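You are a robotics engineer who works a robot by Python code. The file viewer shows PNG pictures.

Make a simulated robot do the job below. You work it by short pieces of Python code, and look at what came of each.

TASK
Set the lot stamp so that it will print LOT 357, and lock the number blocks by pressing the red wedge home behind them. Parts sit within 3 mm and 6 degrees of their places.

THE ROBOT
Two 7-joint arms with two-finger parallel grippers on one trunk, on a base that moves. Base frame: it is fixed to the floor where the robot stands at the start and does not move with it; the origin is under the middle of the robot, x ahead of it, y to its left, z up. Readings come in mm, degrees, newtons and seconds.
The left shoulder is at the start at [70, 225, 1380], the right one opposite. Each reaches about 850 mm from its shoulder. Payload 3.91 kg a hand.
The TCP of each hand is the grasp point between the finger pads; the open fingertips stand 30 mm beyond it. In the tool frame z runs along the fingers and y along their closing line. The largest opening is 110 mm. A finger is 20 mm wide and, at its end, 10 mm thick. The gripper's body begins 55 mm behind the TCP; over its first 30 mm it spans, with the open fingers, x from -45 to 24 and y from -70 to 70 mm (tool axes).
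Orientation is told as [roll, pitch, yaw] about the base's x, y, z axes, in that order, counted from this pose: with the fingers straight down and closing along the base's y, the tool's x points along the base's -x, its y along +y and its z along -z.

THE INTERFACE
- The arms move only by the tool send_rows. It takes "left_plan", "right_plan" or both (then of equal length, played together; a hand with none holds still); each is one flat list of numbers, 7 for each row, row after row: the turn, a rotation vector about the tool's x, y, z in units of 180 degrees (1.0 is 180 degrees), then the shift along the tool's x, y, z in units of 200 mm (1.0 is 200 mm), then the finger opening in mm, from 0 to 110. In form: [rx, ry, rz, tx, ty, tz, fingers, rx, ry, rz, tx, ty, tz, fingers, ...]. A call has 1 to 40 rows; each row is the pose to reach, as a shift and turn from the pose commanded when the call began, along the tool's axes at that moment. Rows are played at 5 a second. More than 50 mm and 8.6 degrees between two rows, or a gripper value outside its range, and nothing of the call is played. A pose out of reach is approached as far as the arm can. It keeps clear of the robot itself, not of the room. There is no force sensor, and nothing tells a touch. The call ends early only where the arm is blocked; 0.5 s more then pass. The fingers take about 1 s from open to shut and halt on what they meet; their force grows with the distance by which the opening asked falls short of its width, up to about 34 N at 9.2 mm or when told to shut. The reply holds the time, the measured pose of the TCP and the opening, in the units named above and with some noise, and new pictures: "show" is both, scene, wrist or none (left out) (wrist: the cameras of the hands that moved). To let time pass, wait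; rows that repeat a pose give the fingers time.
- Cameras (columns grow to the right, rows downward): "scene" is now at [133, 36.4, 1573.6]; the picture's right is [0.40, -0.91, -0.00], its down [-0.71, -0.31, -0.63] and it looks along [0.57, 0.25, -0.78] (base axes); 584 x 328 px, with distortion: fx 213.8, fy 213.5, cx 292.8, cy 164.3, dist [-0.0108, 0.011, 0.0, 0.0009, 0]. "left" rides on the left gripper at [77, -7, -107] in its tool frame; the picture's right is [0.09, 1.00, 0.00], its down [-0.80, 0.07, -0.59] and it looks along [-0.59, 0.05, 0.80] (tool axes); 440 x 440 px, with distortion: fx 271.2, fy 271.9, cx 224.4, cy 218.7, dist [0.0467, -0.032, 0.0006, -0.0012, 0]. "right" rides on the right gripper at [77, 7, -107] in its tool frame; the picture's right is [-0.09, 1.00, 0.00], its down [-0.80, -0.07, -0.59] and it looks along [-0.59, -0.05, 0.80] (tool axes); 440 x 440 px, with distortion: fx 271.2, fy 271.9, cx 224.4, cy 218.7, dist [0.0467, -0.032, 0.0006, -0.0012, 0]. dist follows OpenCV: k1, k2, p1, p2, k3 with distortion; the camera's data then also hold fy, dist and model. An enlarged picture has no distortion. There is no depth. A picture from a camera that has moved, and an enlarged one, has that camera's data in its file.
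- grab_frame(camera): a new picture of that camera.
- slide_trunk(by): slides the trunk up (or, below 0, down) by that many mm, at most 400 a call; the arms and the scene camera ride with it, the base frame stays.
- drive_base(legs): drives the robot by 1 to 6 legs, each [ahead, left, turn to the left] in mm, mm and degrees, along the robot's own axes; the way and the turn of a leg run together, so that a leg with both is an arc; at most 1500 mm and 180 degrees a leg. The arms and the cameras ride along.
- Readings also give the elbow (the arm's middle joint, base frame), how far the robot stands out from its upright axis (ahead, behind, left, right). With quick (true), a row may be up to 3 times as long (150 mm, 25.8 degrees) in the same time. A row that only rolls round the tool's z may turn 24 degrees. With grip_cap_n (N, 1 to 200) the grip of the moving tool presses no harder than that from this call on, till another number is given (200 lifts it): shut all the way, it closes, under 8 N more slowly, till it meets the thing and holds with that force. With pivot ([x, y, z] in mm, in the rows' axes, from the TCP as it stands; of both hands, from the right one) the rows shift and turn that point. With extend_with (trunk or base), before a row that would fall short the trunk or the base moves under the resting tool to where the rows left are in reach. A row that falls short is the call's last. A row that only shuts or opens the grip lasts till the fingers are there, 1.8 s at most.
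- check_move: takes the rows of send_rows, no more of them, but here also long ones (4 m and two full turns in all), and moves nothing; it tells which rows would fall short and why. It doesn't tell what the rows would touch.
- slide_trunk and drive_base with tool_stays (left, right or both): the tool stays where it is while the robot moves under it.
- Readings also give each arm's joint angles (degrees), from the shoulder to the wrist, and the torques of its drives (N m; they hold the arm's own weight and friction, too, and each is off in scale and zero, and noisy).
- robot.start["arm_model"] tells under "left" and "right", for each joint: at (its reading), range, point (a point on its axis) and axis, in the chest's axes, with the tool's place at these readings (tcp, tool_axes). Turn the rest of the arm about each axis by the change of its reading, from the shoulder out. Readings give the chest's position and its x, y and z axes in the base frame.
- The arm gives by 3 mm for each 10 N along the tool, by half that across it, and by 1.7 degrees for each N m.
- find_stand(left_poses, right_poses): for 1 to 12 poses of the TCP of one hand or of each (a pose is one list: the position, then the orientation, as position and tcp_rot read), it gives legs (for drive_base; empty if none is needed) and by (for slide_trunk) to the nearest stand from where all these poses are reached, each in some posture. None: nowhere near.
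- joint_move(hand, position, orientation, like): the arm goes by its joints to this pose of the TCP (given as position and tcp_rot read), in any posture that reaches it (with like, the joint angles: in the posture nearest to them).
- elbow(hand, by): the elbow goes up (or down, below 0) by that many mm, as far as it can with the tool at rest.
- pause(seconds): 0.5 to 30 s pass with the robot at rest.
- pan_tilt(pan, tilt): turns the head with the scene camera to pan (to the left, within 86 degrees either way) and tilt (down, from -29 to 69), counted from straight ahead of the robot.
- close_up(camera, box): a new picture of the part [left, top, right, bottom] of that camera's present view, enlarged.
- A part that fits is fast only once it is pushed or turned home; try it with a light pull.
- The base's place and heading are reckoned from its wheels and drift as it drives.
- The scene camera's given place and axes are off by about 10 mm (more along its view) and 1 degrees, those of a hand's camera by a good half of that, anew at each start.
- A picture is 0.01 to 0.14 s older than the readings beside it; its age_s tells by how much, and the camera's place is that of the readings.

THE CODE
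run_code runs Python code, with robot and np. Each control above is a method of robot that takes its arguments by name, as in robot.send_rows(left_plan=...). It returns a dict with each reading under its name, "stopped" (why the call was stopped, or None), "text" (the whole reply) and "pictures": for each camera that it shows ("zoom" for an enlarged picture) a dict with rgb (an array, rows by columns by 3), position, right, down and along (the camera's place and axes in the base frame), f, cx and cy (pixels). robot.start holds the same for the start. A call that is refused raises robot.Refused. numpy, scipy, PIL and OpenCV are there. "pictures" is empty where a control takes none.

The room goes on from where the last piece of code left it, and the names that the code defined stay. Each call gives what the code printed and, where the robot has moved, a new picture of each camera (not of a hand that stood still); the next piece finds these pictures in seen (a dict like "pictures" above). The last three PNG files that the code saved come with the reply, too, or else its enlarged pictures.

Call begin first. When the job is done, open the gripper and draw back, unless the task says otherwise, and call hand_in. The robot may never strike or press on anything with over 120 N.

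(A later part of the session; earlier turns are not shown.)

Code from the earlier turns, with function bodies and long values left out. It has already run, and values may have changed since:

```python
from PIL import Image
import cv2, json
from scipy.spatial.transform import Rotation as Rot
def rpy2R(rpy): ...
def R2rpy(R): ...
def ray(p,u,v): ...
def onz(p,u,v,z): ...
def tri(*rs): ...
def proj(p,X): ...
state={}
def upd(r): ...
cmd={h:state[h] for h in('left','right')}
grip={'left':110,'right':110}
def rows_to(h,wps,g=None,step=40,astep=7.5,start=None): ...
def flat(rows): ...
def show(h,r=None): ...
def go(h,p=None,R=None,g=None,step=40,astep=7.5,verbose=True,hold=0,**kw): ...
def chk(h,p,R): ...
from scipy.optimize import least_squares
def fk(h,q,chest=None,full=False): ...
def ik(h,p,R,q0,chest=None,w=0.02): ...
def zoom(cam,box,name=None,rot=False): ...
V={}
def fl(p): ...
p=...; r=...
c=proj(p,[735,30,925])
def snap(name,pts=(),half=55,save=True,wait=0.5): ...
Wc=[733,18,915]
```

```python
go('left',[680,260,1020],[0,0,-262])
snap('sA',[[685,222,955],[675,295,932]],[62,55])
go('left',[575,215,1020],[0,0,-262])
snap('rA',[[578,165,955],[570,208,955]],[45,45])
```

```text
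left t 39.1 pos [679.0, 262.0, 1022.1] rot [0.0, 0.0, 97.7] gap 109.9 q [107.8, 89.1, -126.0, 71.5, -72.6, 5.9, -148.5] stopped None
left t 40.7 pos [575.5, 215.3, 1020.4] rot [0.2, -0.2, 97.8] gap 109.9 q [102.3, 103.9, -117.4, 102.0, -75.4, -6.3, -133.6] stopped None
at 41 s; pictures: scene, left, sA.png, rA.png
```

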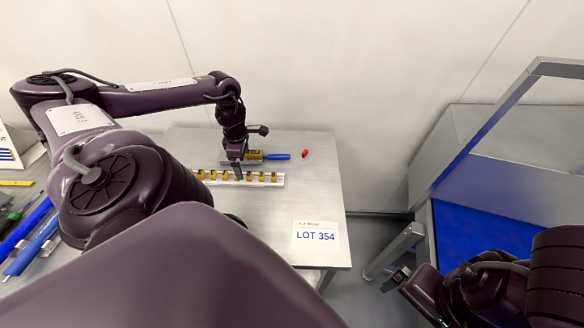

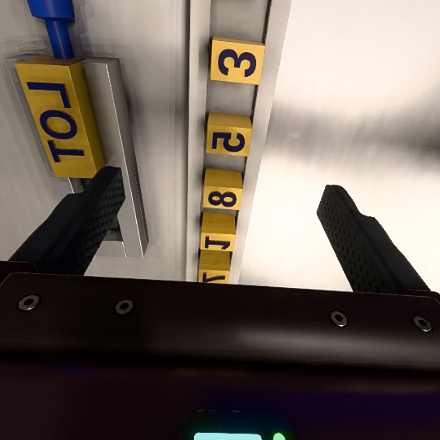

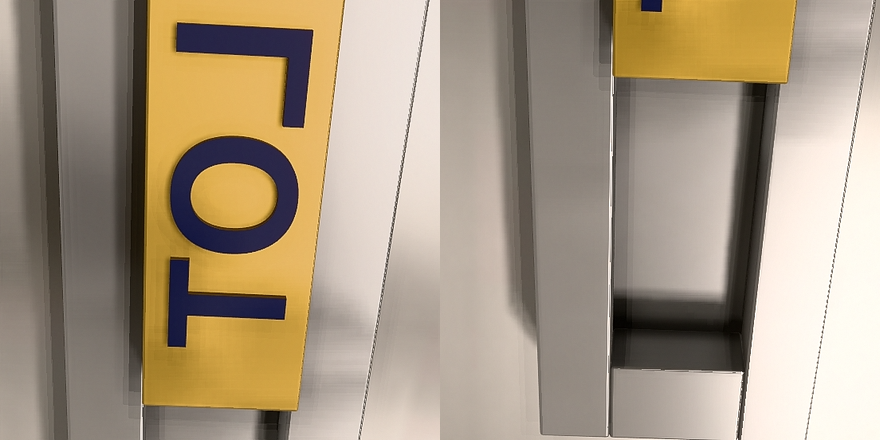

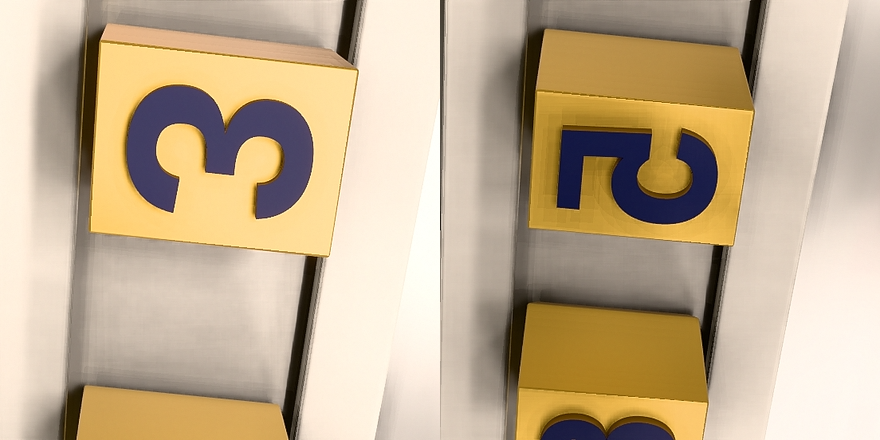

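```python
go('left',[578,160,1020],[0,0,-172])
go('left',[578,160,1020],[0,0,-82])
snap('rB',[[578,165,955],[571,208,955]],[45,45])
go('left',[555,310,1020],[0,0,-82])
snap('rC',[[553,337,955],[559,294,955]],[45,45])
go('left',[677,275,1010],[0,0,-82])
snap('sB',[[685,230,950],[677,295,932]],[55,70])
```

```text
left t 44.0 pos [577.3, 160.6, 1019.9] rot [0.0, 0.2, -171.9] gap 109.9 q [98.7, 95.7, -116.2, 104.0, -73.0, -5.3, -33.7] stopped None
left t 47.1 pos [577.7, 161.3, 1020.9] rot [0.0, 0.1, -82.3] gap 109.9 q [94.7, 95.8, -111.7, 104.1, -73.4, -4.7, 56.0] stopped None
left t 49.0 pos [554.9, 310.4, 1023.1] rot [0.0, 0.0, -82.4] gap 109.9 q [89.2, 115.0, -106.7, 98.9, -72.5, -2.4, 31.7] stopped None
left t 50.8 pos [676.2, 275.1, 1012.7] rot [-0.1, 0.1, -82.3] gap 109.9 q [86.5, 90.3, -106.7, 71.1, -70.7, 6.4, 30.2] stopped None
at 51 s; pictures: scene, left, rB.png, rC.png, sB.png
```

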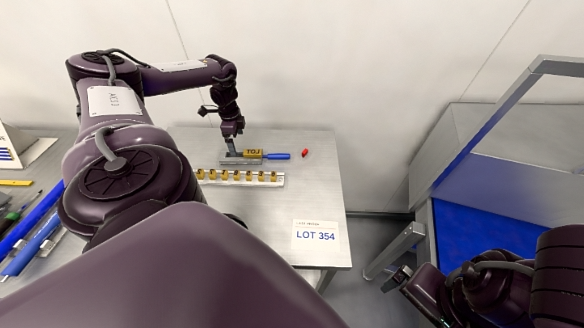

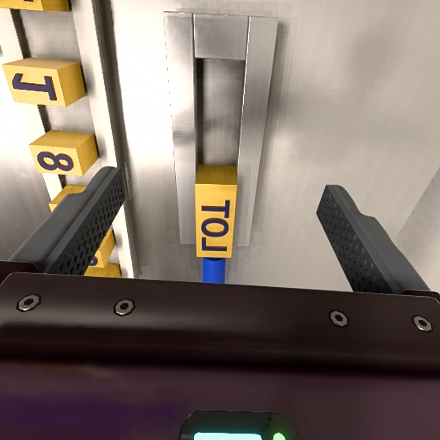

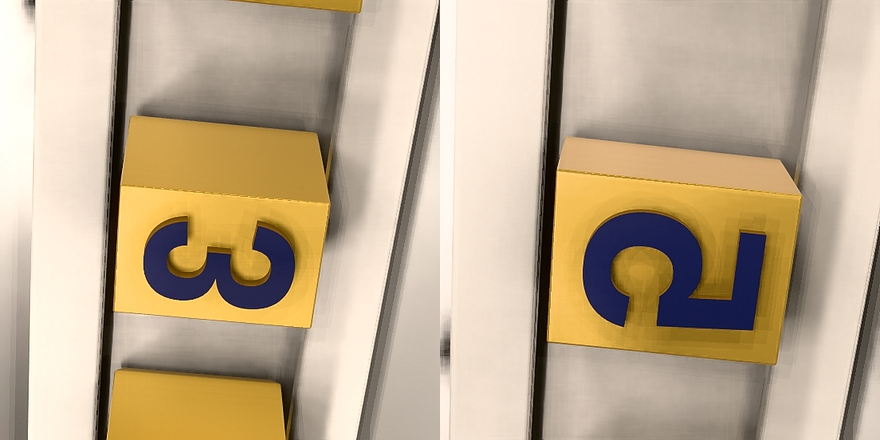

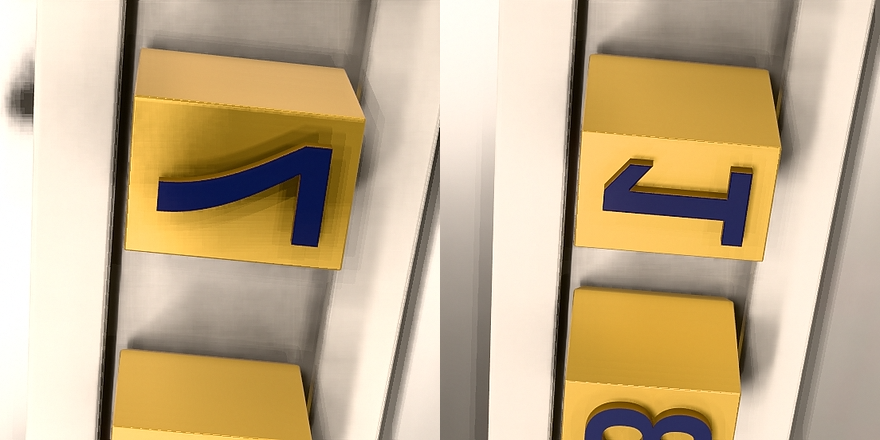

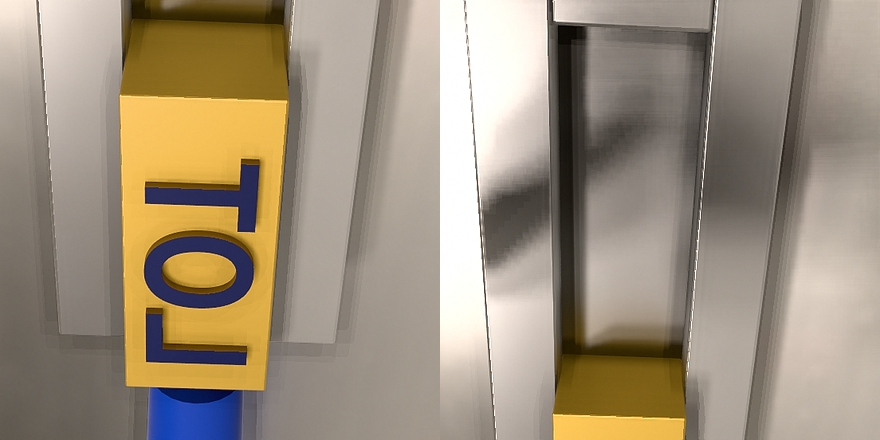

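```python
obs=[]
def add(v,d,ox=0,oy=0):
    for k,(u,w) in d.items(): obs.append((v,k,u-ox,w-oy))
add('wA_0',dict(T1=(191,222),T2=(355,329),T3=(298,393),T4=(135,290),B1=(190,160),B2=(348,273)))
add('wB_0',dict(T1=(597,261),T2=(843,213),T3=(853,317),T4=(617,359),B1=(594,204),B2=(826,159)),440)
add('wC_0',dict(T2=(177,502),T3=(312,523),T1=(153,795),T4=(275,814)),0,440)
add('wD_0',dict(T1=(689,789),T2=(490,663),T3=(552,579),T4=(751,713),B3=(563,524),B4=(751,653)),440,440)
add('rA_0',{'3FR':(100,39),'3NR':(358,68),'3NL':(328,257),'3FL':(90,232)})
add('rA_1',{'5FR':(536,91),'5NR':(753,109),'5NL':(733,245),'5FL':(529,228)},440)
add('rB_0',{'3NL':(121,185),'3FL':(330,203),'3FR':(310,328),'3NR':(113,311)})
add('rB_1',{'5NL':(556,169),'5FL':(802,195),'5FR':(776,365),'5NR':(547,341)},440)
add('sA_0',{'LFL':(144,404),'LNL':(298,410)})
add('sA_1',{'LFL':(613,76),'LNL':(787,83),'EF':(612,368),'EN':(742,372)},440)
add('sB_0',{'LNL':(120,95),'LFL':(289,99)})
add('sB_1',{'LNL':(553,414),'LFL':(686,418),'EN':(553,23),'EF':(711,31)},440)
def cal(p,c):
    q=dict(p);Rt=p['tcp'][1]
    Q=Rt@Rot.from_rotvec(np.radians(c[3:6])).as_matrix()@Rt.T
    q['position']=p['position']+Rt@c[:3]
    for k in('right','down','along'): q[k]=Q@p[k]
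    return q
def ba(obs):
    cnt={}
    for v,k,u,w in obs: cnt.setdefault(k,[]).append(ray(V[v],u,w))
    names=[k for k in cnt if len(cnt[k])>1]
    x0=np.r_[np.zeros(6),np.concatenate([tri(*cnt[k])[0] for k in names])]
    ob=[o for o in obs if o[1] in names]
    def f(x):
        cs={v:cal(V[v],x[:6]) for v in set(o[0] for o in ob)}
        return np.r_[np.concatenate([(proj(cs[v],x[6+3*names.index(k):9+3*names.index(k)])-[u,w])/1.5 for v,k,u,w in ob]),x[:3]/5,x[3:6]/0.6]
    s=least_squares(f,x0)
    cov=np.linalg.inv(s.jac.T@s.jac)
    print('cam',s.x[:6].round(2),'sd',np.sqrt(np.diag(cov))[:6].round(2),'rms px',1.5*np.sqrt(np.mean(s.fun[:-6]**2)))
    return s.x[:6],{k:s.x[6+3*i:9+3*i] for i,k in enumerate(names)},[(o[0],o[1],(1.5*s.fun[2*i:2*i+2]).round(1)) for i,o in enumerate(ob)]
C,P,res=ba(obs)
for k in P: print(k,P[k].round(1))
print([x for x in res if np.abs(x[2]).max()>2])
```

```text
cam [ 4.64 -3.55  8.04 -1.41 -0.71  0.61] sd [0.59 0.73 4.96 0.23 0.21 0.1 ] rms px 2.260522290974972
T1 [727.3  26.3 922.8]
T2 [754.4  13.8 922.5]
T3 [748.7   1.3 922.8]
T4 [721.6  13.9 922.8]
B1 [727.   24.3 900.7]
B2 [755.2  11.8 902.7]
3FR [595.3 149.  938.5]
3NR [565.5 145.5 937.9]
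3NL [563.2 165.5 938.2]
3FL [592.9 168.9 938.2]
5FR [589.9 195.3 938.3]
5NR [560.1 191.9 937.5]
5NL [557.6 211.8 937.9]
5FL [587.5 215.3 937.8]
LFL [691.5 258.4 938.3]
LNL [661.1 253.3 938.6]
EF [678.5 334.  923.6]
EN [648.8 329.  923.9]
[('wA_0', 'T1', array([ 4.7, -1.5])), ('wA_0', 'T2', array([ 4.7, -2.5])), ('wA_0', 'T3', array([ 3.5, -2.3])), ('wA_0', 'T4', array([ 4.3, -0.7])), ('wB_0', 'T1', array([-4.4,  2. ])), ('wB_0', 'T2', array([-5.3,  2.3])), ('wB_0', 'T3', array([-4.7,  0.7])), ('wB_0', 'T4', array([-4.6,  1.3])), ('wC_0', 'T2', array([ 5.3, -5.6])), ('wC_0', 'T3', array([ 6.2, -3.5])), ('wC_0', 'T1', array([ 4. , -3.4])), ('wC_0', 'T4', array([ 3.7, -4.3])), ('wD_0', 'T1', array([0.8, 2.9])), ('wD_0', 'T2', array([1.6, 5.3])), ('wD_0', 'T3', array([-0.4,  4.7])), ('wD_0', 'T4', array([2. , 3.2])), ('rB_0', '3FL', array([-2.3,  0.2]))]
at 51 s; pictures: none, as the robot has not moved
```

```python
def Rtool(yaw,tilt=0,side=0):
    # tilt about the tool's y (closing line), side about the tool's x
    return rpy2R([0,0,yaw])@Rot.from_euler('yx',[tilt,side],degrees=True).as_matrix()
go('left',[677,270,1010],Rtool(-82,25))
snap('sC',[[676,256,935],[664,331,920]],[45,45])
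go('left',[668,310,1000],Rtool(-82,-15))
snap('sD',[[676,256,935],[664,331,920]],[45,45])
```

```text
left t 52.6 pos [677.2, 270.8, 1011.0] rot [0.2, 25.1, -82.2] gap 109.9 q [84.6, 76.0, -108.6, 66.4, -83.3, -11.1, 41.0] stopped None
left t 54.7 pos [668.6, 311.5, 1001.1] rot [0.2, -14.8, -82.3] gap 109.9 q [80.7, 96.0, -108.2, 66.2, -58.9, 25.3, 22.7] stopped None
at 55 s; pictures: scene, left, sC.png, sD.png
```

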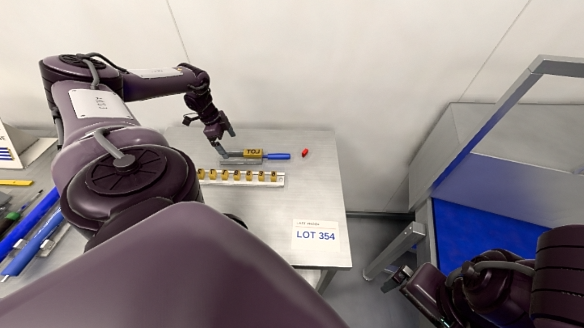

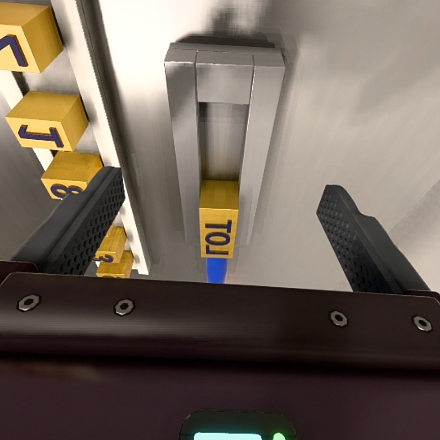

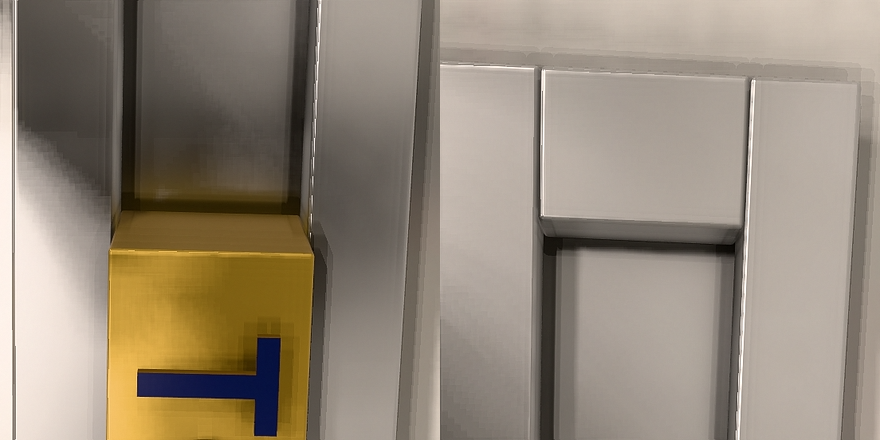

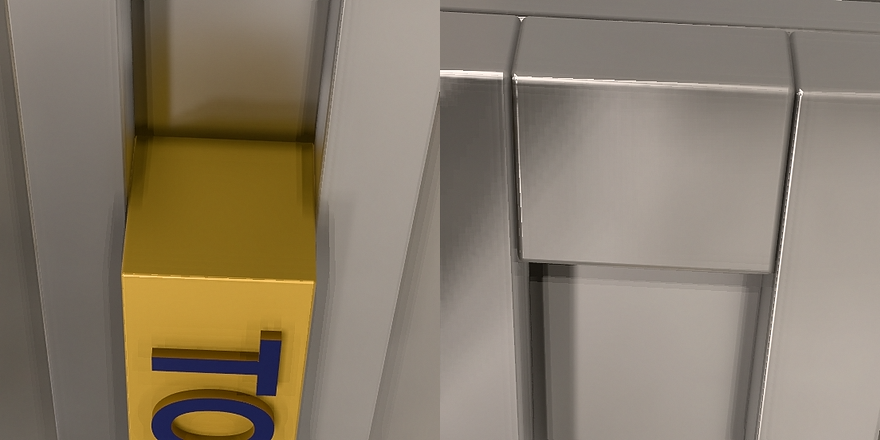

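```python
add('sC_0',{'LNL':(109,249),'LFL':(314,254),'LbN':(121,211),'LbF':(300,215)})
add('sC_1',{'EN':(539,218),'EF':(744,226),'ON':(539,68),'OF':(750,77),'EbN':(545,236),'EbF':(737,244)},440)
add('sD_0',{'LNL':(122,274),'LFL':(315,281),'LbN':(135,137),'LbF':(314,143)})
add('sD_1',{'EN':(520,260),'EF':(773,273),'ON':(511,76),'OF':(796,88)},440)
add('sB_0',{'LbN':(131,20),'LbF':(283,24)})
add('sA_1',{'EbF':(613,329),'EbN':(739,333)},440)
C,P,res=ba(obs)
for k in P: print(k,P[k].round(1))
print([x for x in res if np.abs(x[2]).max()>3])
go('left',[470,200,1030],[0,0,-82])
ims=[]
for g in (70,40,10):
    go('left',g=g)
    snap('f%d'%g)
    z=zoom('left',[144,130,304,290]);z['tcp']=state['left'];z['gap']=state['last']['left_finger_gap'];V['f%d_0'%g]=z;ims.append(z['rgb'])
Image.fromarray(np.hstack(ims)).save('f.png')
```

```text
cam [ 4.38 -4.04  0.47 -1.2  -0.31 -0.2 ] sd [0.48 0.4  0.66 0.12 0.15 0.09] rms px 2.8090679304040007
T1 [727.4  26.5 927.6]
T2 [755.   14.4 927.4]
T3 [749.4   1.6 927.6]
T4 [721.8  13.9 927.6]
B1 [727.2  24.3 904.8]
B2 [756.   11.9 906.5]
3FR [596.3 148.4 941.3]
3NR [565.9 144.4 940.8]
3NL [563.2 164.8 941.2]
3FL [593.6 168.8 941.2]
5FR [590.1 195.7 941.4]
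5NR [559.7 191.7 940.5]
5NL [556.8 212.  940.8]
5FL [587.4 216.  940.8]
LFL [691.4 258.3 943.1]
LNL [660.6 252.7 943.3]
EF [677.3 334.9 927.1]
EN [646.8 329.4 927. ]
LbN [660.7 252.7 911.8]
LbF [691.8 258.3 911.4]
ON [642.4 350.1 926.9]
OF [673.3 356.  926.7]
EbN [646.5 328.9 912.2]
EbF [677.3 334.5 912. ]
[('wA_0', 'T1', array([ 3.3, -1.4])), ('wA_0', 'T2', array([ 3.7, -2. ])), ('wB_0', 'T1', array([-6.5,  1.9])), ('wB_0', 'T2', array([-7.8,  1.8])), ('wB_0', 'T3', array([-7.2,  0.4])), ('wB_0', 'T4', array([-6.7,  1.4])), ('wC_0', 'T2', array([ 7. , -4.9])), ('wC_0', 'T3', array([ 7.5, -2.8])), ('wC_0', 'T1', array([ 6.1, -3.3])), ('wC_0', 'T4', array([ 5.4, -4. ])), ('wD_0', 'T1', array([-3.3,  3.3])), ('wD_0', 'T2', array([-2.6,  5.3])), ('wD_0', 'T3', array([-4.5,  4.4])), ('wD_0', 'T4', array([-2.1,  3.3])), ('sB_0', 'LNL', array([-4.3, -0.2])), ('sB_0', 'LFL', array([-4. ,  1.2])), ('sB_1', 'LNL', array([-3.3, -0.1])), ('sB_1', 'LFL', array([-3.1,  0. ])), ('sB_1', 'EN', array([-4.9, -1.9])), ('sB_1', 'EF', array([-4. , -1.7])), ('sC_0', 'LNL', array([9.8, 1.3])), ('sC_0', 'LFL', array([7.9, 0.3])), ('sC_0', 'LbN', array([6.8, 0.6])), ('sC_0', 'LbF', array([6.2, 0. ])), ('sC_1', 'EN', array([5.5, 0.4])), ('sC_1', 'ON', array([3.1, 0.2])), ('sD_0', 'LbN', array([-3.1, -0.1])), ('sB_0', 'LbN', array([-4.4, -0.4])), ('sB_0', 'LbF', array([-4.3,  0.2]))]
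left t 57.1 pos [468.9, 200.3, 1030.1] rot [0.2, -0.2, -82.4] gap 109.9 q [83.1, 116.2, -103.0, 127.1, -72.4, -9.2, 57.3] stopped None
left t 58.6 pos [468.8, 199.6, 1029.7] rot [0.1, -0.2, -82.4] gap 70.1 q [83.1, 116.0, -103.1, 126.9, -72.3, -9.1, 57.2] stopped None
left t 59.9 pos [469.3, 199.4, 1029.9] rot [0.0, -0.1, -82.4] gap 40.1 q [83.1, 115.9, -103.1, 126.8, -72.3, -9.0, 57.2] stopped None
left t 61.2 pos [468.9, 199.1, 1030.0] rot [-0.1, -0.1, -82.4] gap 10.2 q [83.1, 115.9, -103.0, 126.9, -72.4, -9.0, 57.3] stopped None
at 62 s; pictures: scene, left, f.png
```

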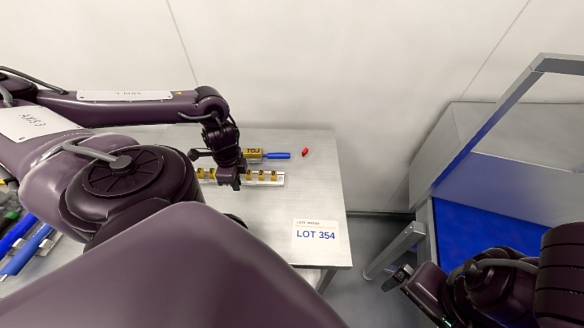

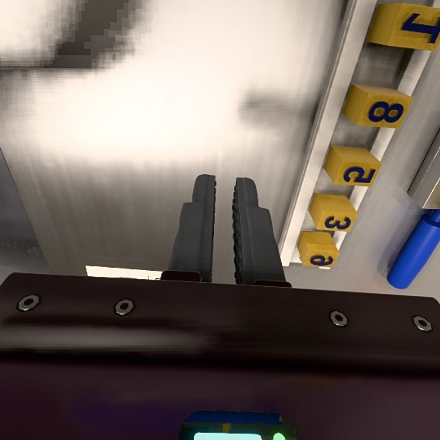

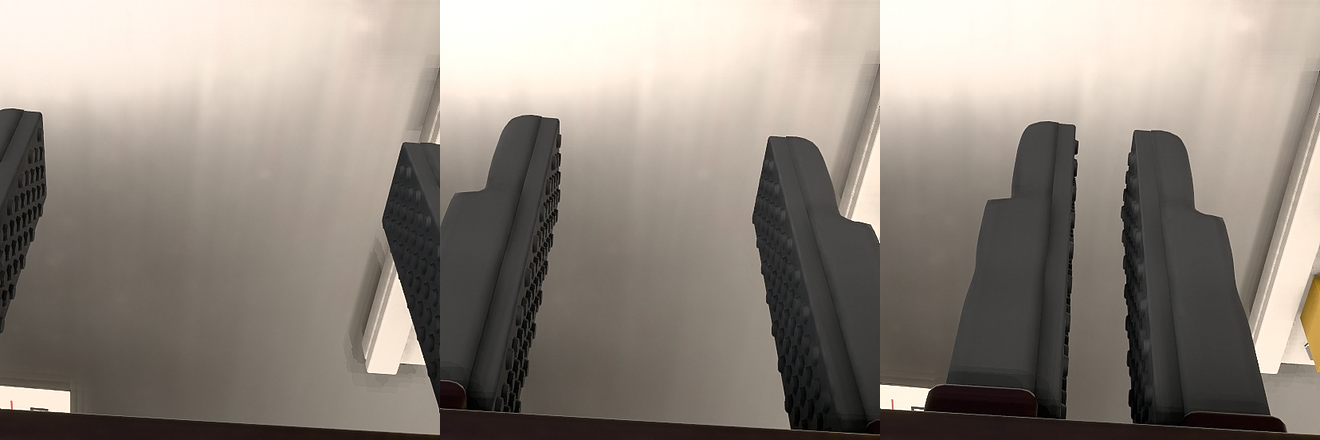

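```python
fo={70:[(41,112),(403,142)],40:[(118,119),(328,136)],10:[(195,125),(253,130)]}
for g in fo:
    z=V['f%d_0'%g];p,Rt=z['tcp']
    for cc in (np.zeros(6),C):
        zc=cal(z,cc);o=[]
        for (u,w) in fo[g]:
            a,d=ray(zc,u,w);a=Rt.T@(a-p);d=Rt.T@d
            o.append((a+d*(30-a[2])/d[2]).round(1))
        print(g,o,(o[0]+o[1])/2,o[1][1]-o[0][1])
for nm,v,uv in [('B3','wD_0',(563-440,524-440)),('B4','wD_0',(751-440,653-440)),('B1','wA_0',(190,160)),('B2','wA_0',(348,273))]:
    print(nm,[onz(cal(V[v],C),*uv,z).round(1) for z in (900,905,910)])
for nm,v,uv in [('5bFR','rA_1',(104,29)),('5bNR','rA_1',(297,46)),('5bNL','rB_1',(125,137)),('3bNL','rB_0',(131,116)),('3bFL','rB_0',(316,133))]:
    print(nm,[onz(cal(V[v],C),*uv,z).round(1) for z in (905,910,915)])
for nm,uv in dict(NL=(134,96),FL=(365,118),FR=(341,269),NR=(125,249)).items():
    P['7'+nm]=onz(cal(V['rC_0'],C),*uv,941);print(nm,P['7'+nm].round(1))
```

```text
70 [array([  6.7, -35.9,  30. ]), array([ 6.2, 37.6, 30. ])] [ 6.45  0.85 30.  ] 73.5
70 [array([ 10.6, -36.8,  30. ]), array([ 9.6, 36.9, 30. ])] [10.1   0.05 30.  ] 73.69999999999999
40 [array([  7. , -20.7,  30. ]), array([ 6.9, 21.9, 30. ])] [ 6.95  0.6  30.  ] 42.599999999999994
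40 [array([ 10.8, -21.7,  30. ]), array([10.4, 21.1, 30. ])] [10.6 -0.3 30. ] 42.8
10 [array([ 7. , -5.3, 30. ]), array([ 6.9,  6.5, 30. ])] [ 6.95  0.6  30.  ] 11.8
10 [array([10.7, -6.3, 30. ]), array([10.5,  5.6, 30. ])] [10.6  -0.35 30.  ] 11.899999999999999
B3 [array([749. ,   5.1, 900. ]), array([748.9,   3. , 905. ]), array([748.9,   1. , 910. ])]
B4 [array([719.8,  18.2, 900. ]), array([720.5,  15.9, 905. ]), array([721.1,  13.5, 910. ])]
B1 [array([727.8,  22.5, 900. ]), array([727.3,  24.8, 905. ]), array([726.7,  27.2, 910. ])]
B2 [array([757.6,   8.3, 900. ]), array([756.4,  10.9, 905. ]), array([755.2,  13.6, 910. ])]
5bFR [array([589.4, 197.5, 905. ]), array([589.5, 196.1, 910. ]), array([589.7, 194.7, 915. ])]
5bNR [array([558.1, 193.2, 905. ]), array([559. , 191.9, 910. ]), array([559.9, 190.6, 915. ])]
5bNL [array([557.5, 210.9, 905. ]), array([557.5, 211.6, 910. ]), array([557.4, 212.3, 915. ])]
3bNL [array([564.1, 162.5, 905. ]), array([563.9, 164.2, 910. ]), array([563.7, 166. , 915. ])]
3bFL [array([595.3, 166.5, 905. ]), array([594.5, 168.2, 910. ]), array([593.6, 169.8, 915. ])]
NL [538.5 349.8 941. ]
FL [569.1 353.9 941. ]
FR [571.9 333.6 941. ]
NR [541.3 329.7 941. ]
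at 62 s; pictures: none, as the robot has not moved
```

```python
def ba2(obs,size=False):
    cnt={}
    for v,k,u,w in obs: cnt.setdefault(k,[]).append(ray(cal(V[v],C),u,w))
    names=[k for k in cnt if len(cnt[k])>1]
    ob=[o for o in obs if o[1] in names]
    views=sorted(set(o[0].split('_')[0] for o in ob));nv=len(views)
    x0=np.r_[C,0.7,0,np.zeros(3*nv),np.concatenate([tri(*cnt[k])[0] for k in names])];b=8+3*nv
    def f(x):
        cs={}
        for v in set(o[0] for o in ob):
            c=cal(V[v],x[:6]);i=views.index(v.split('_')[0]);c['position']=c['position']+x[8+3*i:11+3*i];cs[v]=c
        Pn={k:x[b+3*i:b+3+3*i] for i,k in enumerate(names)}
        r=[(proj(cs[v],Pn[k])-[u,w])/1.0 for v,k,u,w in ob]
        for g in fo:
            z=cal(V['f%d_0'%g],x[:6]);p,Rt=z['tcp']
            for s,uv in zip((-1,1),fo[g]):
                r.append((proj(z,p+Rt@[10+x[7],s*(z['gap']/2+x[6]),30])-uv)/1.5)
        r+= [x[:3]/5,x[3:6]/0.6,[x[7]/0.5],x[8:b]/0.5]
        if size:
            for n in '35':
                r.append([(np.linalg.norm(Pn[n+'FR']-Pn[n+'NR'])-30)/0.1,(np.linalg.norm(Pn[n+'FL']-Pn[n+'NL'])-30)/0.1])
        return np.concatenate(r)
    s=least_squares(f,x0)
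    cov=np.linalg.inv(s.jac.T@s.jac)
    print('cam',s.x[:8].round(2),'sd',np.sqrt(np.diag(cov))[:6].round(2),'cost',s.cost)
    print({v:s.x[8+3*i:11+3*i].round(1).tolist() for i,v in enumerate(views)})
    return s.x[:6],{k:s.x[b+3*i:b+3+3*i] for i,k in enumerate(names)}
for sz in (False,True):
    C2,P2=ba2(obs,sz)
    d=lambda a,b:round(float(np.linalg.norm(P2[a]-P2[b])),2)
    print(d('3FR','3NR'),d('3FR','3FL'),d('5NR','5NL'),'LOT',d('LFL','LNL'),'slot',d('EF','EN'),d('LbF','EbF'),'wedge',d('T1','T2'),d('T1','T4'))
    print({k:v.round(1).tolist() for k,v in P2.items()})
```

```text
cam [ 1.51 -1.58  2.79 -0.32  0.1  -0.36  0.8   0.09] sd [0.82 0.36 1.11 0.1  0.17 0.21] cost 35.939412395906444
{'rA': [-0.5, -0.2, 0.3], 'rB': [0.5, 0.2, -0.3], 'sA': [-0.5, -0.1, 0.4], 'sB': [-0.6, 0.3, 0.2], 'sC': [1.2, -0.2, -0.6], 'sD': [-0.1, -0.0, 0.0], 'wA': [0.4, 0.1, -0.1], 'wB': [-0.8, 0.3, 0.1], 'wC': [0.5, -0.9, -0.4], 'wD': [-0.1, 0.4, 0.4]}
29.98 20.07 19.89 LOT 30.68 slot 30.56 76.1 wedge 29.72 13.63
{'T1': [727.0, 26.5, 927.5], 'T2': [754.2, 14.7, 927.1], 'T3': [748.8, 2.1, 927.2], 'T4': [721.5, 14.0, 927.4], 'B1': [726.6, 26.1, 907.9], 'B2': [754.6, 14.3, 909.5], '3FR': [595.9, 149.6, 942.7], '3NR': [566.2, 145.6, 942.6], '3NL': [563.6, 165.5, 943.2], '3FL': [593.1, 169.5, 943.0], '5FR': [589.7, 195.7, 943.4], '5NR': [560.1, 191.6, 942.6], '5NL': [557.3, 211.3, 942.8], '5FL': [586.9, 215.4, 943.0], 'LFL': [691.1, 258.8, 943.0], 'LNL': [660.9, 253.1, 943.2], 'EF': [677.1, 334.0, 927.1], 'EN': [647.0, 328.3, 927.0], 'LbN': [660.8, 253.1, 912.0], 'LbF': [691.3, 258.9, 911.5], 'ON': [642.9, 348.7, 927.0], 'OF': [673.3, 354.6, 926.9], 'EbN': [647.1, 328.0, 911.9], 'EbF': [677.5, 333.7, 912.0]}
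cam [ 1.67 -1.6   2.61 -0.32  0.1  -0.36  0.83  0.13] sd [0.63 0.36 0.8  0.1  0.17 0.21] cost 36.37461823049647
{'rA': [-0.4, -0.2, 0.3], 'rB': [0.4, 0.2, -0.3], 'sA': [-0.5, -0.1, 0.4], 'sB': [-0.6, 0.3, 0.2], 'sC': [1.2, -0.2, -0.6], 'sD': [-0.1, -0.0, 0.0], 'wA': [0.4, 0.1, -0.1], 'wB': [-0.8, 0.3, 0.1], 'wC': [0.5, -0.9, -0.4], 'wD': [-0.1, 0.4, 0.4]}
30.03 20.14 19.95 LOT 30.72 slot 30.6 76.2 wedge 29.76 13.65
{'T1': [727.0, 26.5, 927.4], 'T2': [754.3, 14.7, 927.0], 'T3': [748.8, 2.1, 927.2], 'T4': [721.5, 14.0, 927.3], 'B1': [726.6, 26.1, 907.9], 'B2': [754.6, 14.3, 909.4], '3FR': [596.0, 149.5, 942.4], '3NR': [566.2, 145.4, 942.3], '3NL': [563.5, 165.4, 942.8], '3FL': [593.2, 169.5, 942.5], '5FR': [589.7, 195.7, 943.0], '5NR': [560.0, 191.6, 942.2], '5NL': [557.2, 211.3, 942.4], '5FL': [587.0, 215.4, 942.6], 'LFL': [691.1, 258.8, 942.9], 'LNL': [660.9, 253.0, 943.1], 'EF': [677.1, 334.1, 927.1], 'EN': [647.0, 328.4, 926.9], 'LbN': [660.8, 253.1, 911.9], 'LbF': [691.3, 258.9, 911.4], 'ON': [642.8, 348.8, 927.0], 'OF': [673.3, 354.8, 926.8], 'EbN': [647.1, 328.1, 911.8], 'EbF': [677.5, 333.8, 911.9]}
at 62 s; pictures: none, as the robot has not moved
```

```python
C,P=ba2(obs,False)
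def err(p,R,h='left'):
    pm,Rm=state[h]
    return np.array(p)-pm,Rot.from_matrix(R@Rm.T).as_rotvec()
def fine(p,R,tol=0.25,atol=0.15,n=5,h='left',gain=1.0,verbose=True,zfree=False):
    R=rpy2R(R) if np.ndim(R)==1 else R
    for i in range(n+1):
        e,a=err(p,R,h)
        if zfree: e[2]=0
        if (np.abs(e).max()<tol and np.degrees(np.abs(a).max())<atol) or i==n: break
        go(h,cmd[h][0]+gain*e,Rot.from_rotvec(gain*a).as_matrix()@cmd[h][1],verbose=False)
    if verbose: print('fine',i,'err',e.round(2),np.degrees(a).round(2),'pos',state[h][0],'cmd',cmd[h][0].round(1),'gap',state['last'][h+'_finger_gap'])
def draw(z,segs,col=(0,255,0),img=None):
    zc=cal(z,C);im=np.ascontiguousarray(z['rgb'].copy() if img is None else img)
    for a,b in segs:
        pa,pb=proj(zc,a),proj(zc,b)
        cv2.line(im,tuple(int(round(x*16)) for x in pa),tuple(int(round(x*16)) for x in pb),col,1,cv2.LINE_AA,4)
    return im
def rect(c,yaw,a,b):
    c=np.array(c,float);ex=np.array([np.cos(np.radians(yaw)),np.sin(np.radians(yaw)),0]);ey=np.array([-ex[1],ex[0],0])
    q=[c+ex*a/2*i+ey*b/2*j for i,j in((1,1),(-1,1),(-1,-1),(1,-1))]
    return [(q[i],q[(i+1)%4]) for i in range(4)]
c3=np.mean([P['3'+k] for k in('FR','NR','NL','FL')],0);print(c3)
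R3=rpy2R([0,0,97.7])
go('left',[579,156,1010],[0,0,-172],g=50)
g3=c3+R3[:,0]*3
go('left',[g3[0],g3[1],985],R3)
fine([g3[0],g3[1],985],R3)
snap('g3',[c3],50,save=False)
Image.fromarray(draw(V['g3_0'],rect(c3,7.7,30,20))).save('z1.png')
```

```text
cam [ 1.51 -1.58  2.79 -0.32  0.1  -0.36  0.8   0.09] sd [0.82 0.36 1.11 0.1  0.17 0.21] cost 35.939412395906444
{'rA': [-0.5, -0.2, 0.3], 'rB': [0.5, 0.2, -0.3], 'sA': [-0.5, -0.1, 0.4], 'sB': [-0.6, 0.3, 0.2], 'sC': [1.2, -0.2, -0.6], 'sD': [-0.1, -0.0, 0.0], 'wA': [0.4, 0.1, -0.1], 'wB': [-0.8, 0.3, 0.1], 'wC': [0.5, -0.9, -0.4], 'wD': [-0.1, 0.4, 0.4]}
[579.71607197 157.54680043 942.89152666]
left t 64.7 pos [578.5, 156.9, 1011.3] rot [-0.2, -0.1, -172.0] gap 50.0 q [74.7, 94.1, -94.2, 104.0, -70.8, -3.8, -32.3] stopped None
left t 67.7 pos [580.2, 155.5, 985.3] rot [0.0, -0.1, 97.3] gap 50.0 q [66.9, 91.9, -91.3, 101.5, -65.9, -4.1, -123.4] stopped None
fine 5 err [-0.18 -0.03 -0.2 ] [-0.09 -0.11  0.1 ] pos [580.3 154.6 985.2] cmd [579.9 154.5 985.6] gap 50.0
at 71 s; pictures: scene, left, z1.png
```

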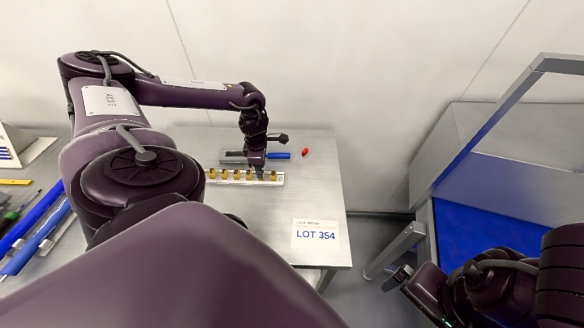

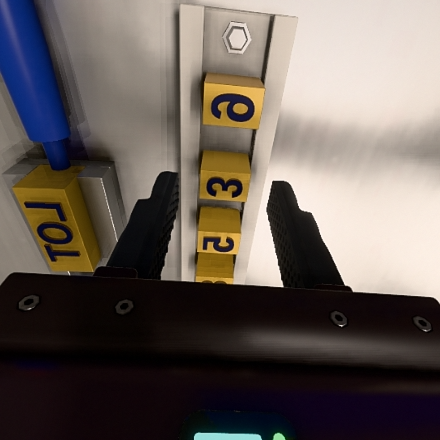

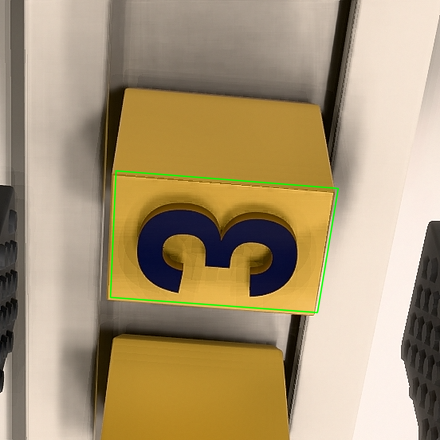

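```python
gp=np.array([g3[0]+0.3,g3[1],960.7])
go('left',cmd['left'][0]+[0.3,0,gp[2]-985],step=12)
fine(gp,R3,n=3)
go('left',g=0,grip_cap_n=15)
go('left',g=0,grip_cap_n=200,hold=2)
snap('g3c',[c3+[0,0,-10]],60,save=False)
Image.fromarray(draw(V['g3c_0'],rect(c3,7.7,30,20))).save('z1.png')
```

```text
left t 71.8 pos [578.6, 155.3, 962.2] rot [0.1, -0.1, 97.6] gap 50.0 q [64.2, 89.9, -92.8, 99.4, -61.7, -4.7, -123.6] stopped None
fine 3 err [ 0.22 -0.03 -0.6 ] [0.24 0.44 0.2 ] pos [580.2 154.6 961.3] cmd [579.9 154.7 961. ] gap 50.0
left t 75.0 pos [580.2, 153.3, 962.2] rot [-0.4, 0.3, 97.4] gap 29.6 q [64.0, 90.3, -92.6, 99.8, -61.1, -4.8, -123.6] stopped None
left t 75.7 pos [580.9, 154.2, 960.6] rot [-0.4, 0.4, 97.5] gap 29.5 q [63.9, 90.3, -92.6, 99.7, -61.0, -4.6, -123.8] stopped None
at 76 s; pictures: scene, left, z1.png
```

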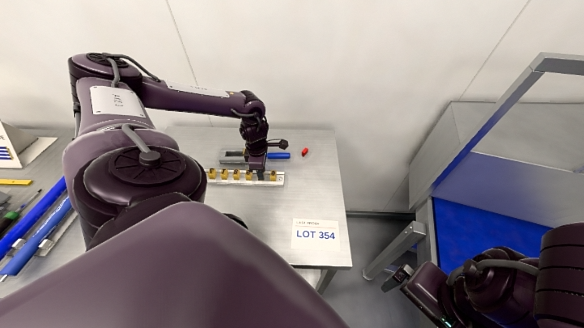

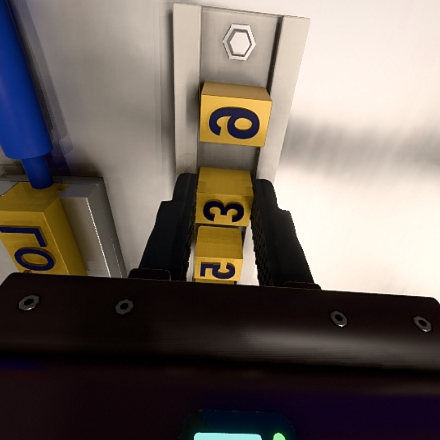

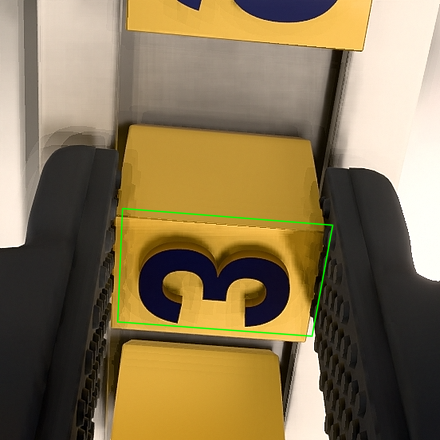

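```python
go('left',cmd['left'][0]+[0,0,20],step=5)
go('left',cmd['left'][0]+[0,0,50],step=20)
snap('h3a');V['h3a_0']=zoom('left',[184,155,264,235],'z1.png');V['h3a_0']['tcp']=state['left']
go('left',[600,200,1030],[0,0,-172])
RS=rpy2R([0,0,-79.4])
go('left',[660,275,1020],RS)
snap('h3b');V['h3b_0']=zoom('left',[184,155,264,235],'z2.png');V['h3b_0']['tcp']=state['left']
```

```text
left t 77.5 pos [580.1, 154.0, 980.7] rot [-0.2, 0.3, 97.5] gap 29.5 q [65.3, 92.0, -90.6, 101.6, -64.4, -4.3, -123.3] stopped None
left t 78.4 pos [580.2, 155.2, 1030.4] rot [-0.3, 0.3, 97.6] gap 29.5 q [68.6, 95.6, -84.9, 105.6, -73.2, -2.5, -122.2] stopped None
left t 81.8 pos [601.4, 200.7, 1032.2] rot [0.1, 0.0, -172.3] gap 29.5 q [67.4, 98.3, -84.2, 99.3, -72.9, 0.3, -40.4] stopped None
left t 84.8 pos [659.7, 275.5, 1020.2] rot [0.1, -0.1, -79.5] gap 29.5 q [64.5, 94.5, -83.4, 77.5, -71.7, 5.9, 35.1] stopped None
at 85 s; pictures: scene, left, z1.png, z2.png
```

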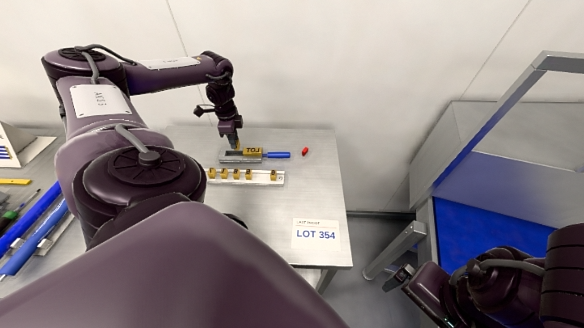

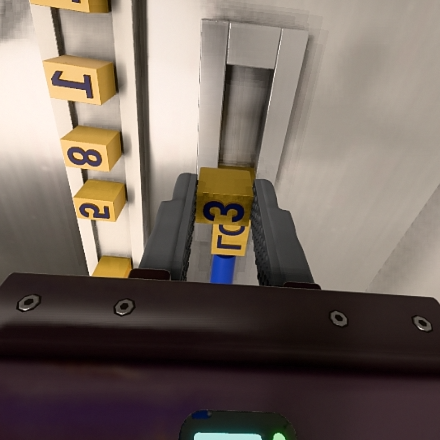

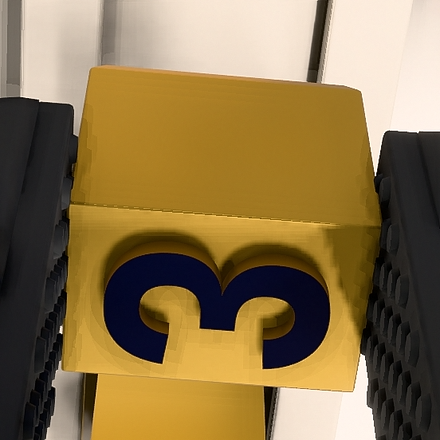

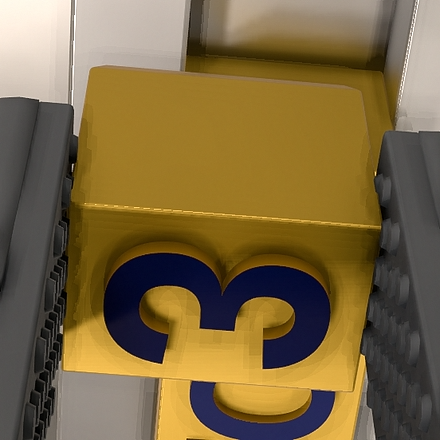

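```python
def inhand(z,pts,L=30,W=20,H=28.5,x0=(-3,0,18)):
    # block frame = tool axes; origin at the centre of the top face. pts: near-left, near-right, far-right, far-left (top), near-left, near-right (foot)
    M=np.array([[W/2,-L/2,0],[W/2,L/2,0],[-W/2,L/2,0],[-W/2,-L/2,0],[W/2,-L/2,H],[W/2,L/2,H]])
    zc=cal(z,C);p,Rt=z['tcp']
    def f(x):
        Q=Rot.from_rotvec(np.radians(x[3:6])).as_matrix()
        Mm=M.copy();Mm[4:,2]+=x[6]
        return np.r_[np.concatenate([proj(zc,p+Rt@(x[:3]+Q@m))-uv for m,uv in zip(Mm,pts) if uv is not None]),x[3:6]/1.0,x[6]/1.0,(x[2]-x0[2])/1.0]
    s=least_squares(f,np.r_[x0,0,0,0,0]);print('inhand',s.x.round(2),'res',s.fun.round(1))
    return s.x
B=inhand(V['h3b_0'],[(70,204),(379,225),(353,391),(63,369),(90,70),(362,91)])
SY=10.6
ex=np.array([np.cos(np.radians(SY)),np.sin(np.radians(SY)),0]);eu=np.array([-ex[1],ex[0],0]);ez=np.array([0,0,1.])
O=(P['LFL']+P['LNL'])/2;O[2]=0
print(O,[(k,round((P[k]-O)@ex,2),round((P[k]-O)@eu,2)) for k in('LFL','LNL','EF','EN','ON','OF','LbN','LbF')])
def SP(u,v,z): return O+eu*u+ex*v+ez*z
def SC(X): return np.array([(X-O)@eu,(X-O)@ex,X[2]])
slot=[(SP(-20,s*15.3,927),SP(97,s*15.3,927)) for s in(-1,1)]+[(SP(76.1,-15.3,927),SP(76.1,15.3,927)),(SP(0,-15.3,943),SP(0,15.3,943))]
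def tcp_for(u,v,ztop,B,R=None):
    R=RS if R is None else R
    return SP(u,v,ztop)-R@B[:3]
t=tcp_for(16,0,927+31+4,B);print(t)
go('left',t+[0,0,25],RS);go('left',t,step=8)
fine(t,RS,n=3,tol=0.4,atol=0.25)
def look(name,u=35,half=45):
    snap(name,[SP(u,0,927)],half,save=False)
    z=V[name+'_0']
    Image.fromarray(np.hstack([cv2.resize(z['rgb'],None,fx=2,fy=2,interpolation=cv2.INTER_CUBIC)])).save(name+'.png')
    print('tcp in slot frame',SC(state['left'][0]).round(2),R2rpy(state['left'][1]).round(2))
    return z
z=look('i3a');Image.fromarray(draw(z,slot)).save('z1.png')
```

```text
inhand [-5.48  0.46 18.56 -0.69  0.16 -0.68 -0.12] res [-2.  -1.   1.9  1.4 -0.3 -1.3  0.8  0.6  0.9  0.  -1.3  0.3 -0.7  0.2
 -0.7 -0.1  0.6]
[675.99803729 255.93180365   0.        ] [('LFL', np.float64(15.34), np.float64(0.04)), ('LNL', np.float64(-15.34), np.float64(-0.04)), ('EF', np.float64(15.4), np.float64(76.51)), ('EN', np.float64(-15.17), np.float64(76.45)), ('ON', np.float64(-15.51), np.float64(97.26)), ('OF', np.float64(15.49), np.float64(97.53)), ('LbN', np.float64(-15.47), np.float64(0.04)), ('LbF', np.float64(15.57), np.float64(0.12))]
[671.59788776 276.96459449 980.55597545]
left t 86.0 pos [671.6, 276.8, 1005.3] rot [0.1, -0.1, -79.6] gap 29.5 q [63.3, 91.4, -84.1, 72.7, -70.0, 6.7, 33.4] stopped None
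left t 87.4 pos [671.7, 276.5, 980.7] rot [0.1, -0.1, -79.6] gap 29.5 q [60.7, 89.4, -85.8, 70.8, -65.7, 7.8, 34.0] stopped None
fine 3 err [-1.6  -1.34  0.26] [ 0.04 -0.2   0.2 ] pos [673.2 278.3 980.3] cmd [671.2 277.4 979.8] gap 29.5
tcp in slot frame [ 22.37   1.54 980.4 ] [ -0.2   0.  -79.6]
at 90 s; pictures: scene, left, i3a.png, z1.png
```

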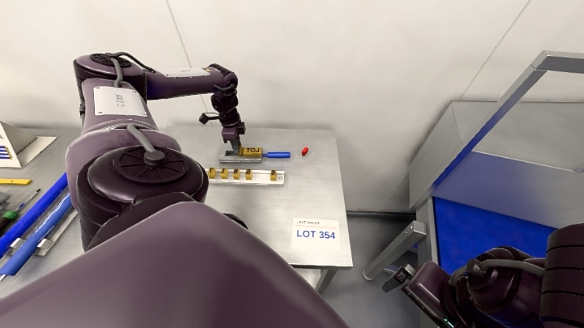

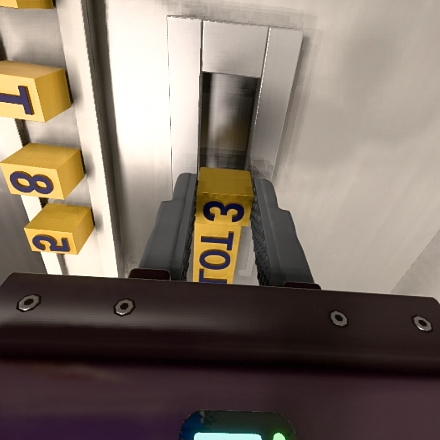

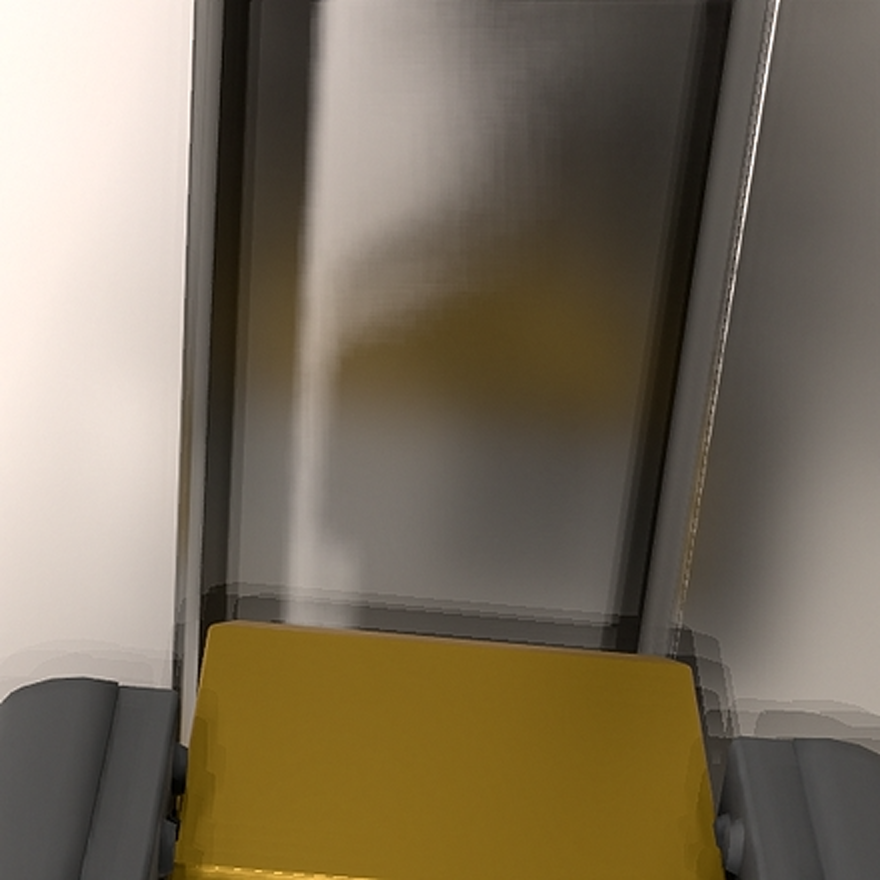

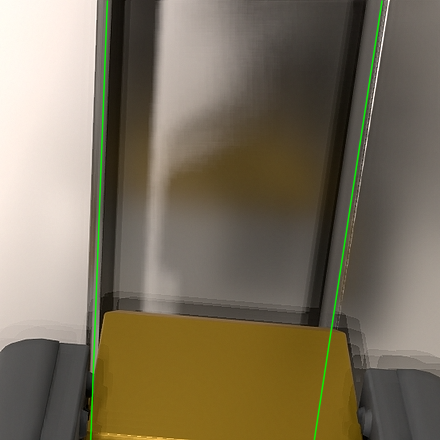

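```python
def sl(tag=''):
    p,R=state['left'];b=p+R@B[:3]
    print(tag,'blk top',SC(b).round(2),'foot',SC(b+R[:,2]*30).round(2),'rot',R2rpy(R).round(2),'cmd blk',SC(cmd['left'][0]+cmd['left'][1]@B[:3]).round(2),R2rpy(cmd['left'][1]).round(2),state['last']['left_joint torques'])
sl()
for i in range(3):
    go('left',hold=3,verbose=False);sl('hold')
go('left',t+[0,0,10],RS,step=5,verbose=False);sl('up')
go('left',t,RS,step=2,verbose=False);sl('down')
upd(robot.pause(seconds=1));sl('pause')
```

```text
blk top [ 16.88   1.91 961.84] foot [ 16.88   1.81 931.84] rot [ -0.2   0.  -79.6] cmd blk [ 1.637e+01 -3.800e-01  9.613e+02] [ -0.2  -0.3 -79.3] [7.75, 9.23, 7.02, -0.96, 0.0, -0.02, -0.03]
hold blk top [ 16.9    1.82 961.84] foot [ 16.9    1.71 931.84] rot [ -0.2   0.  -79.6] cmd blk [ 1.637e+01 -3.800e-01  9.613e+02] [ -0.2  -0.3 -79.3] [7.53, 9.61, 7.03, -0.77, 0.0, -0.03, -0.04]
hold blk top [ 16.9    1.82 961.84] foot [ 16.9    1.71 931.84] rot [ -0.2   0.  -79.6] cmd blk [ 1.637e+01 -3.800e-01  9.613e+02] [ -0.2  -0.3 -79.3] [7.59, 9.63, 7.01, -0.96, -0.01, -0.01, -0.03]
hold blk top [ 16.9    1.82 961.84] foot [ 16.9    1.71 931.84] rot [ -0.2   0.  -79.6] cmd blk [ 1.637e+01 -3.800e-01  9.613e+02] [ -0.2  -0.3 -79.3] [7.52, 9.56, 7.01, -0.89, 0.0, 0.0, -0.05]
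up blk top [ 16.36   2.53 972.84] foot [ 16.36   2.42 942.84] rot [ -0.2   0.  -79.6] cmd blk [ 16.  -0. 972.] [  0.    0.  -79.4] [6.98, 9.75, 7.09, -0.64, 0.09, -0.07, 0.01]
down blk top [1.4880e+01 1.2000e-01 9.6294e+02] foot [1.4880e+01 1.0000e-02 9.3294e+02] rot [ -0.2   0.  -79.6] cmd blk [ 16.  -0. 962.] [  0.    0.  -79.4] [7.73, 10.22, 7.13, -0.9, -0.03, -0.03, -0.04]
pause blk top [1.4960e+01 2.3000e-01 9.6304e+02] foot [1.4960e+01 1.3000e-01 9.3304e+02] rot [ -0.2   0.  -79.6] cmd blk [ 16.  -0. 962.] [  0.    0.  -79.4] [7.52, 9.57, 7.12, -0.84, 0.01, 0.01, -0.05]
at 96 s; pictures: scene
```

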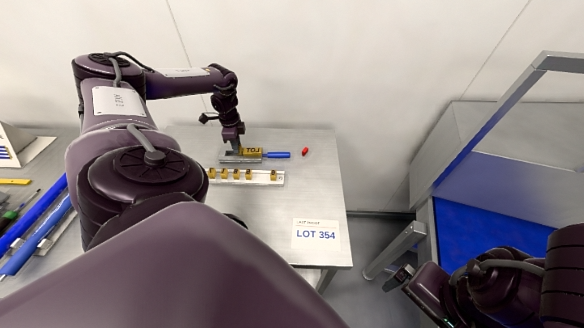

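```python
np.set_printoptions(suppress=True)
go('left',tcp_for(16,0,951,B),RS,step=2,verbose=False);sl('in')
snap('i3b',[SP(22,0,935)],55,save=False);z=V['i3b_0']
Image.fromarray(z['rgb']).save('z1.png')
B2=None
```

```text
in blk top [ 15.99  -1.69 958.26] foot [ 15.88  -1.64 928.26] rot [  0.1  -0.2 -79.5] cmd blk [ 16.  -0. 951.] [  0.    0.  -79.4] [3.9, 7.36, 4.14, -1.37, 0.77, -0.58, -0.13]
at 98 s; pictures: scene, left, z1.png
```

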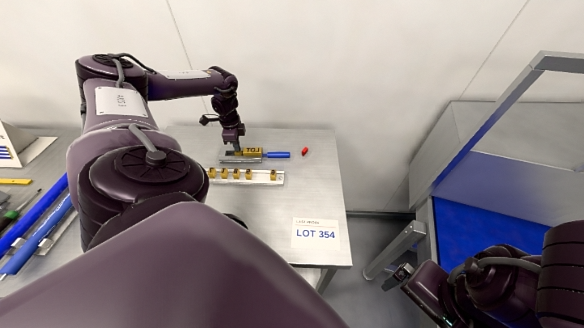

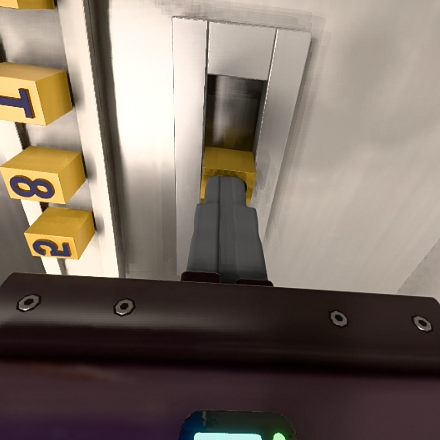

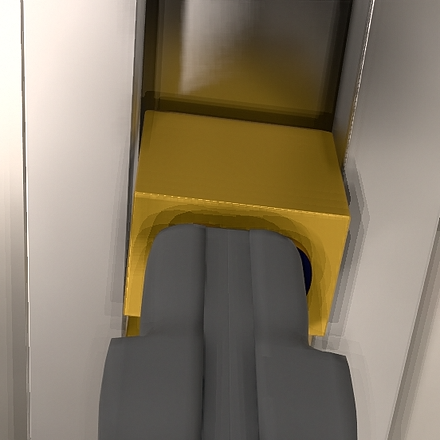

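```python
print(state['last']['left_finger_gap'],grip)
go('left',cmd['left'][0]+[0,0,35],step=8)
go('left',g=60)
snap('i3c',[SP(22,0,935),SP(60,0,927)],[50,60])
```

```text
0.0 {'left': 0, 'right': 110}
left t 99.4 pos [670.9, 278.1, 1007.0] rot [-0.1, -0.1, -79.5] gap 0.0 q [61.8, 91.2, -82.5, 72.3, -70.2, 6.7, 33.3] stopped None
left t 100.5 pos [671.4, 278.0, 1006.5] rot [0.1, -0.1, -79.5] gap 60.2 q [61.7, 91.2, -82.5, 72.5, -69.9, 6.6, 33.5] stopped None
at 101 s; pictures: scene, left, i3c.png
```

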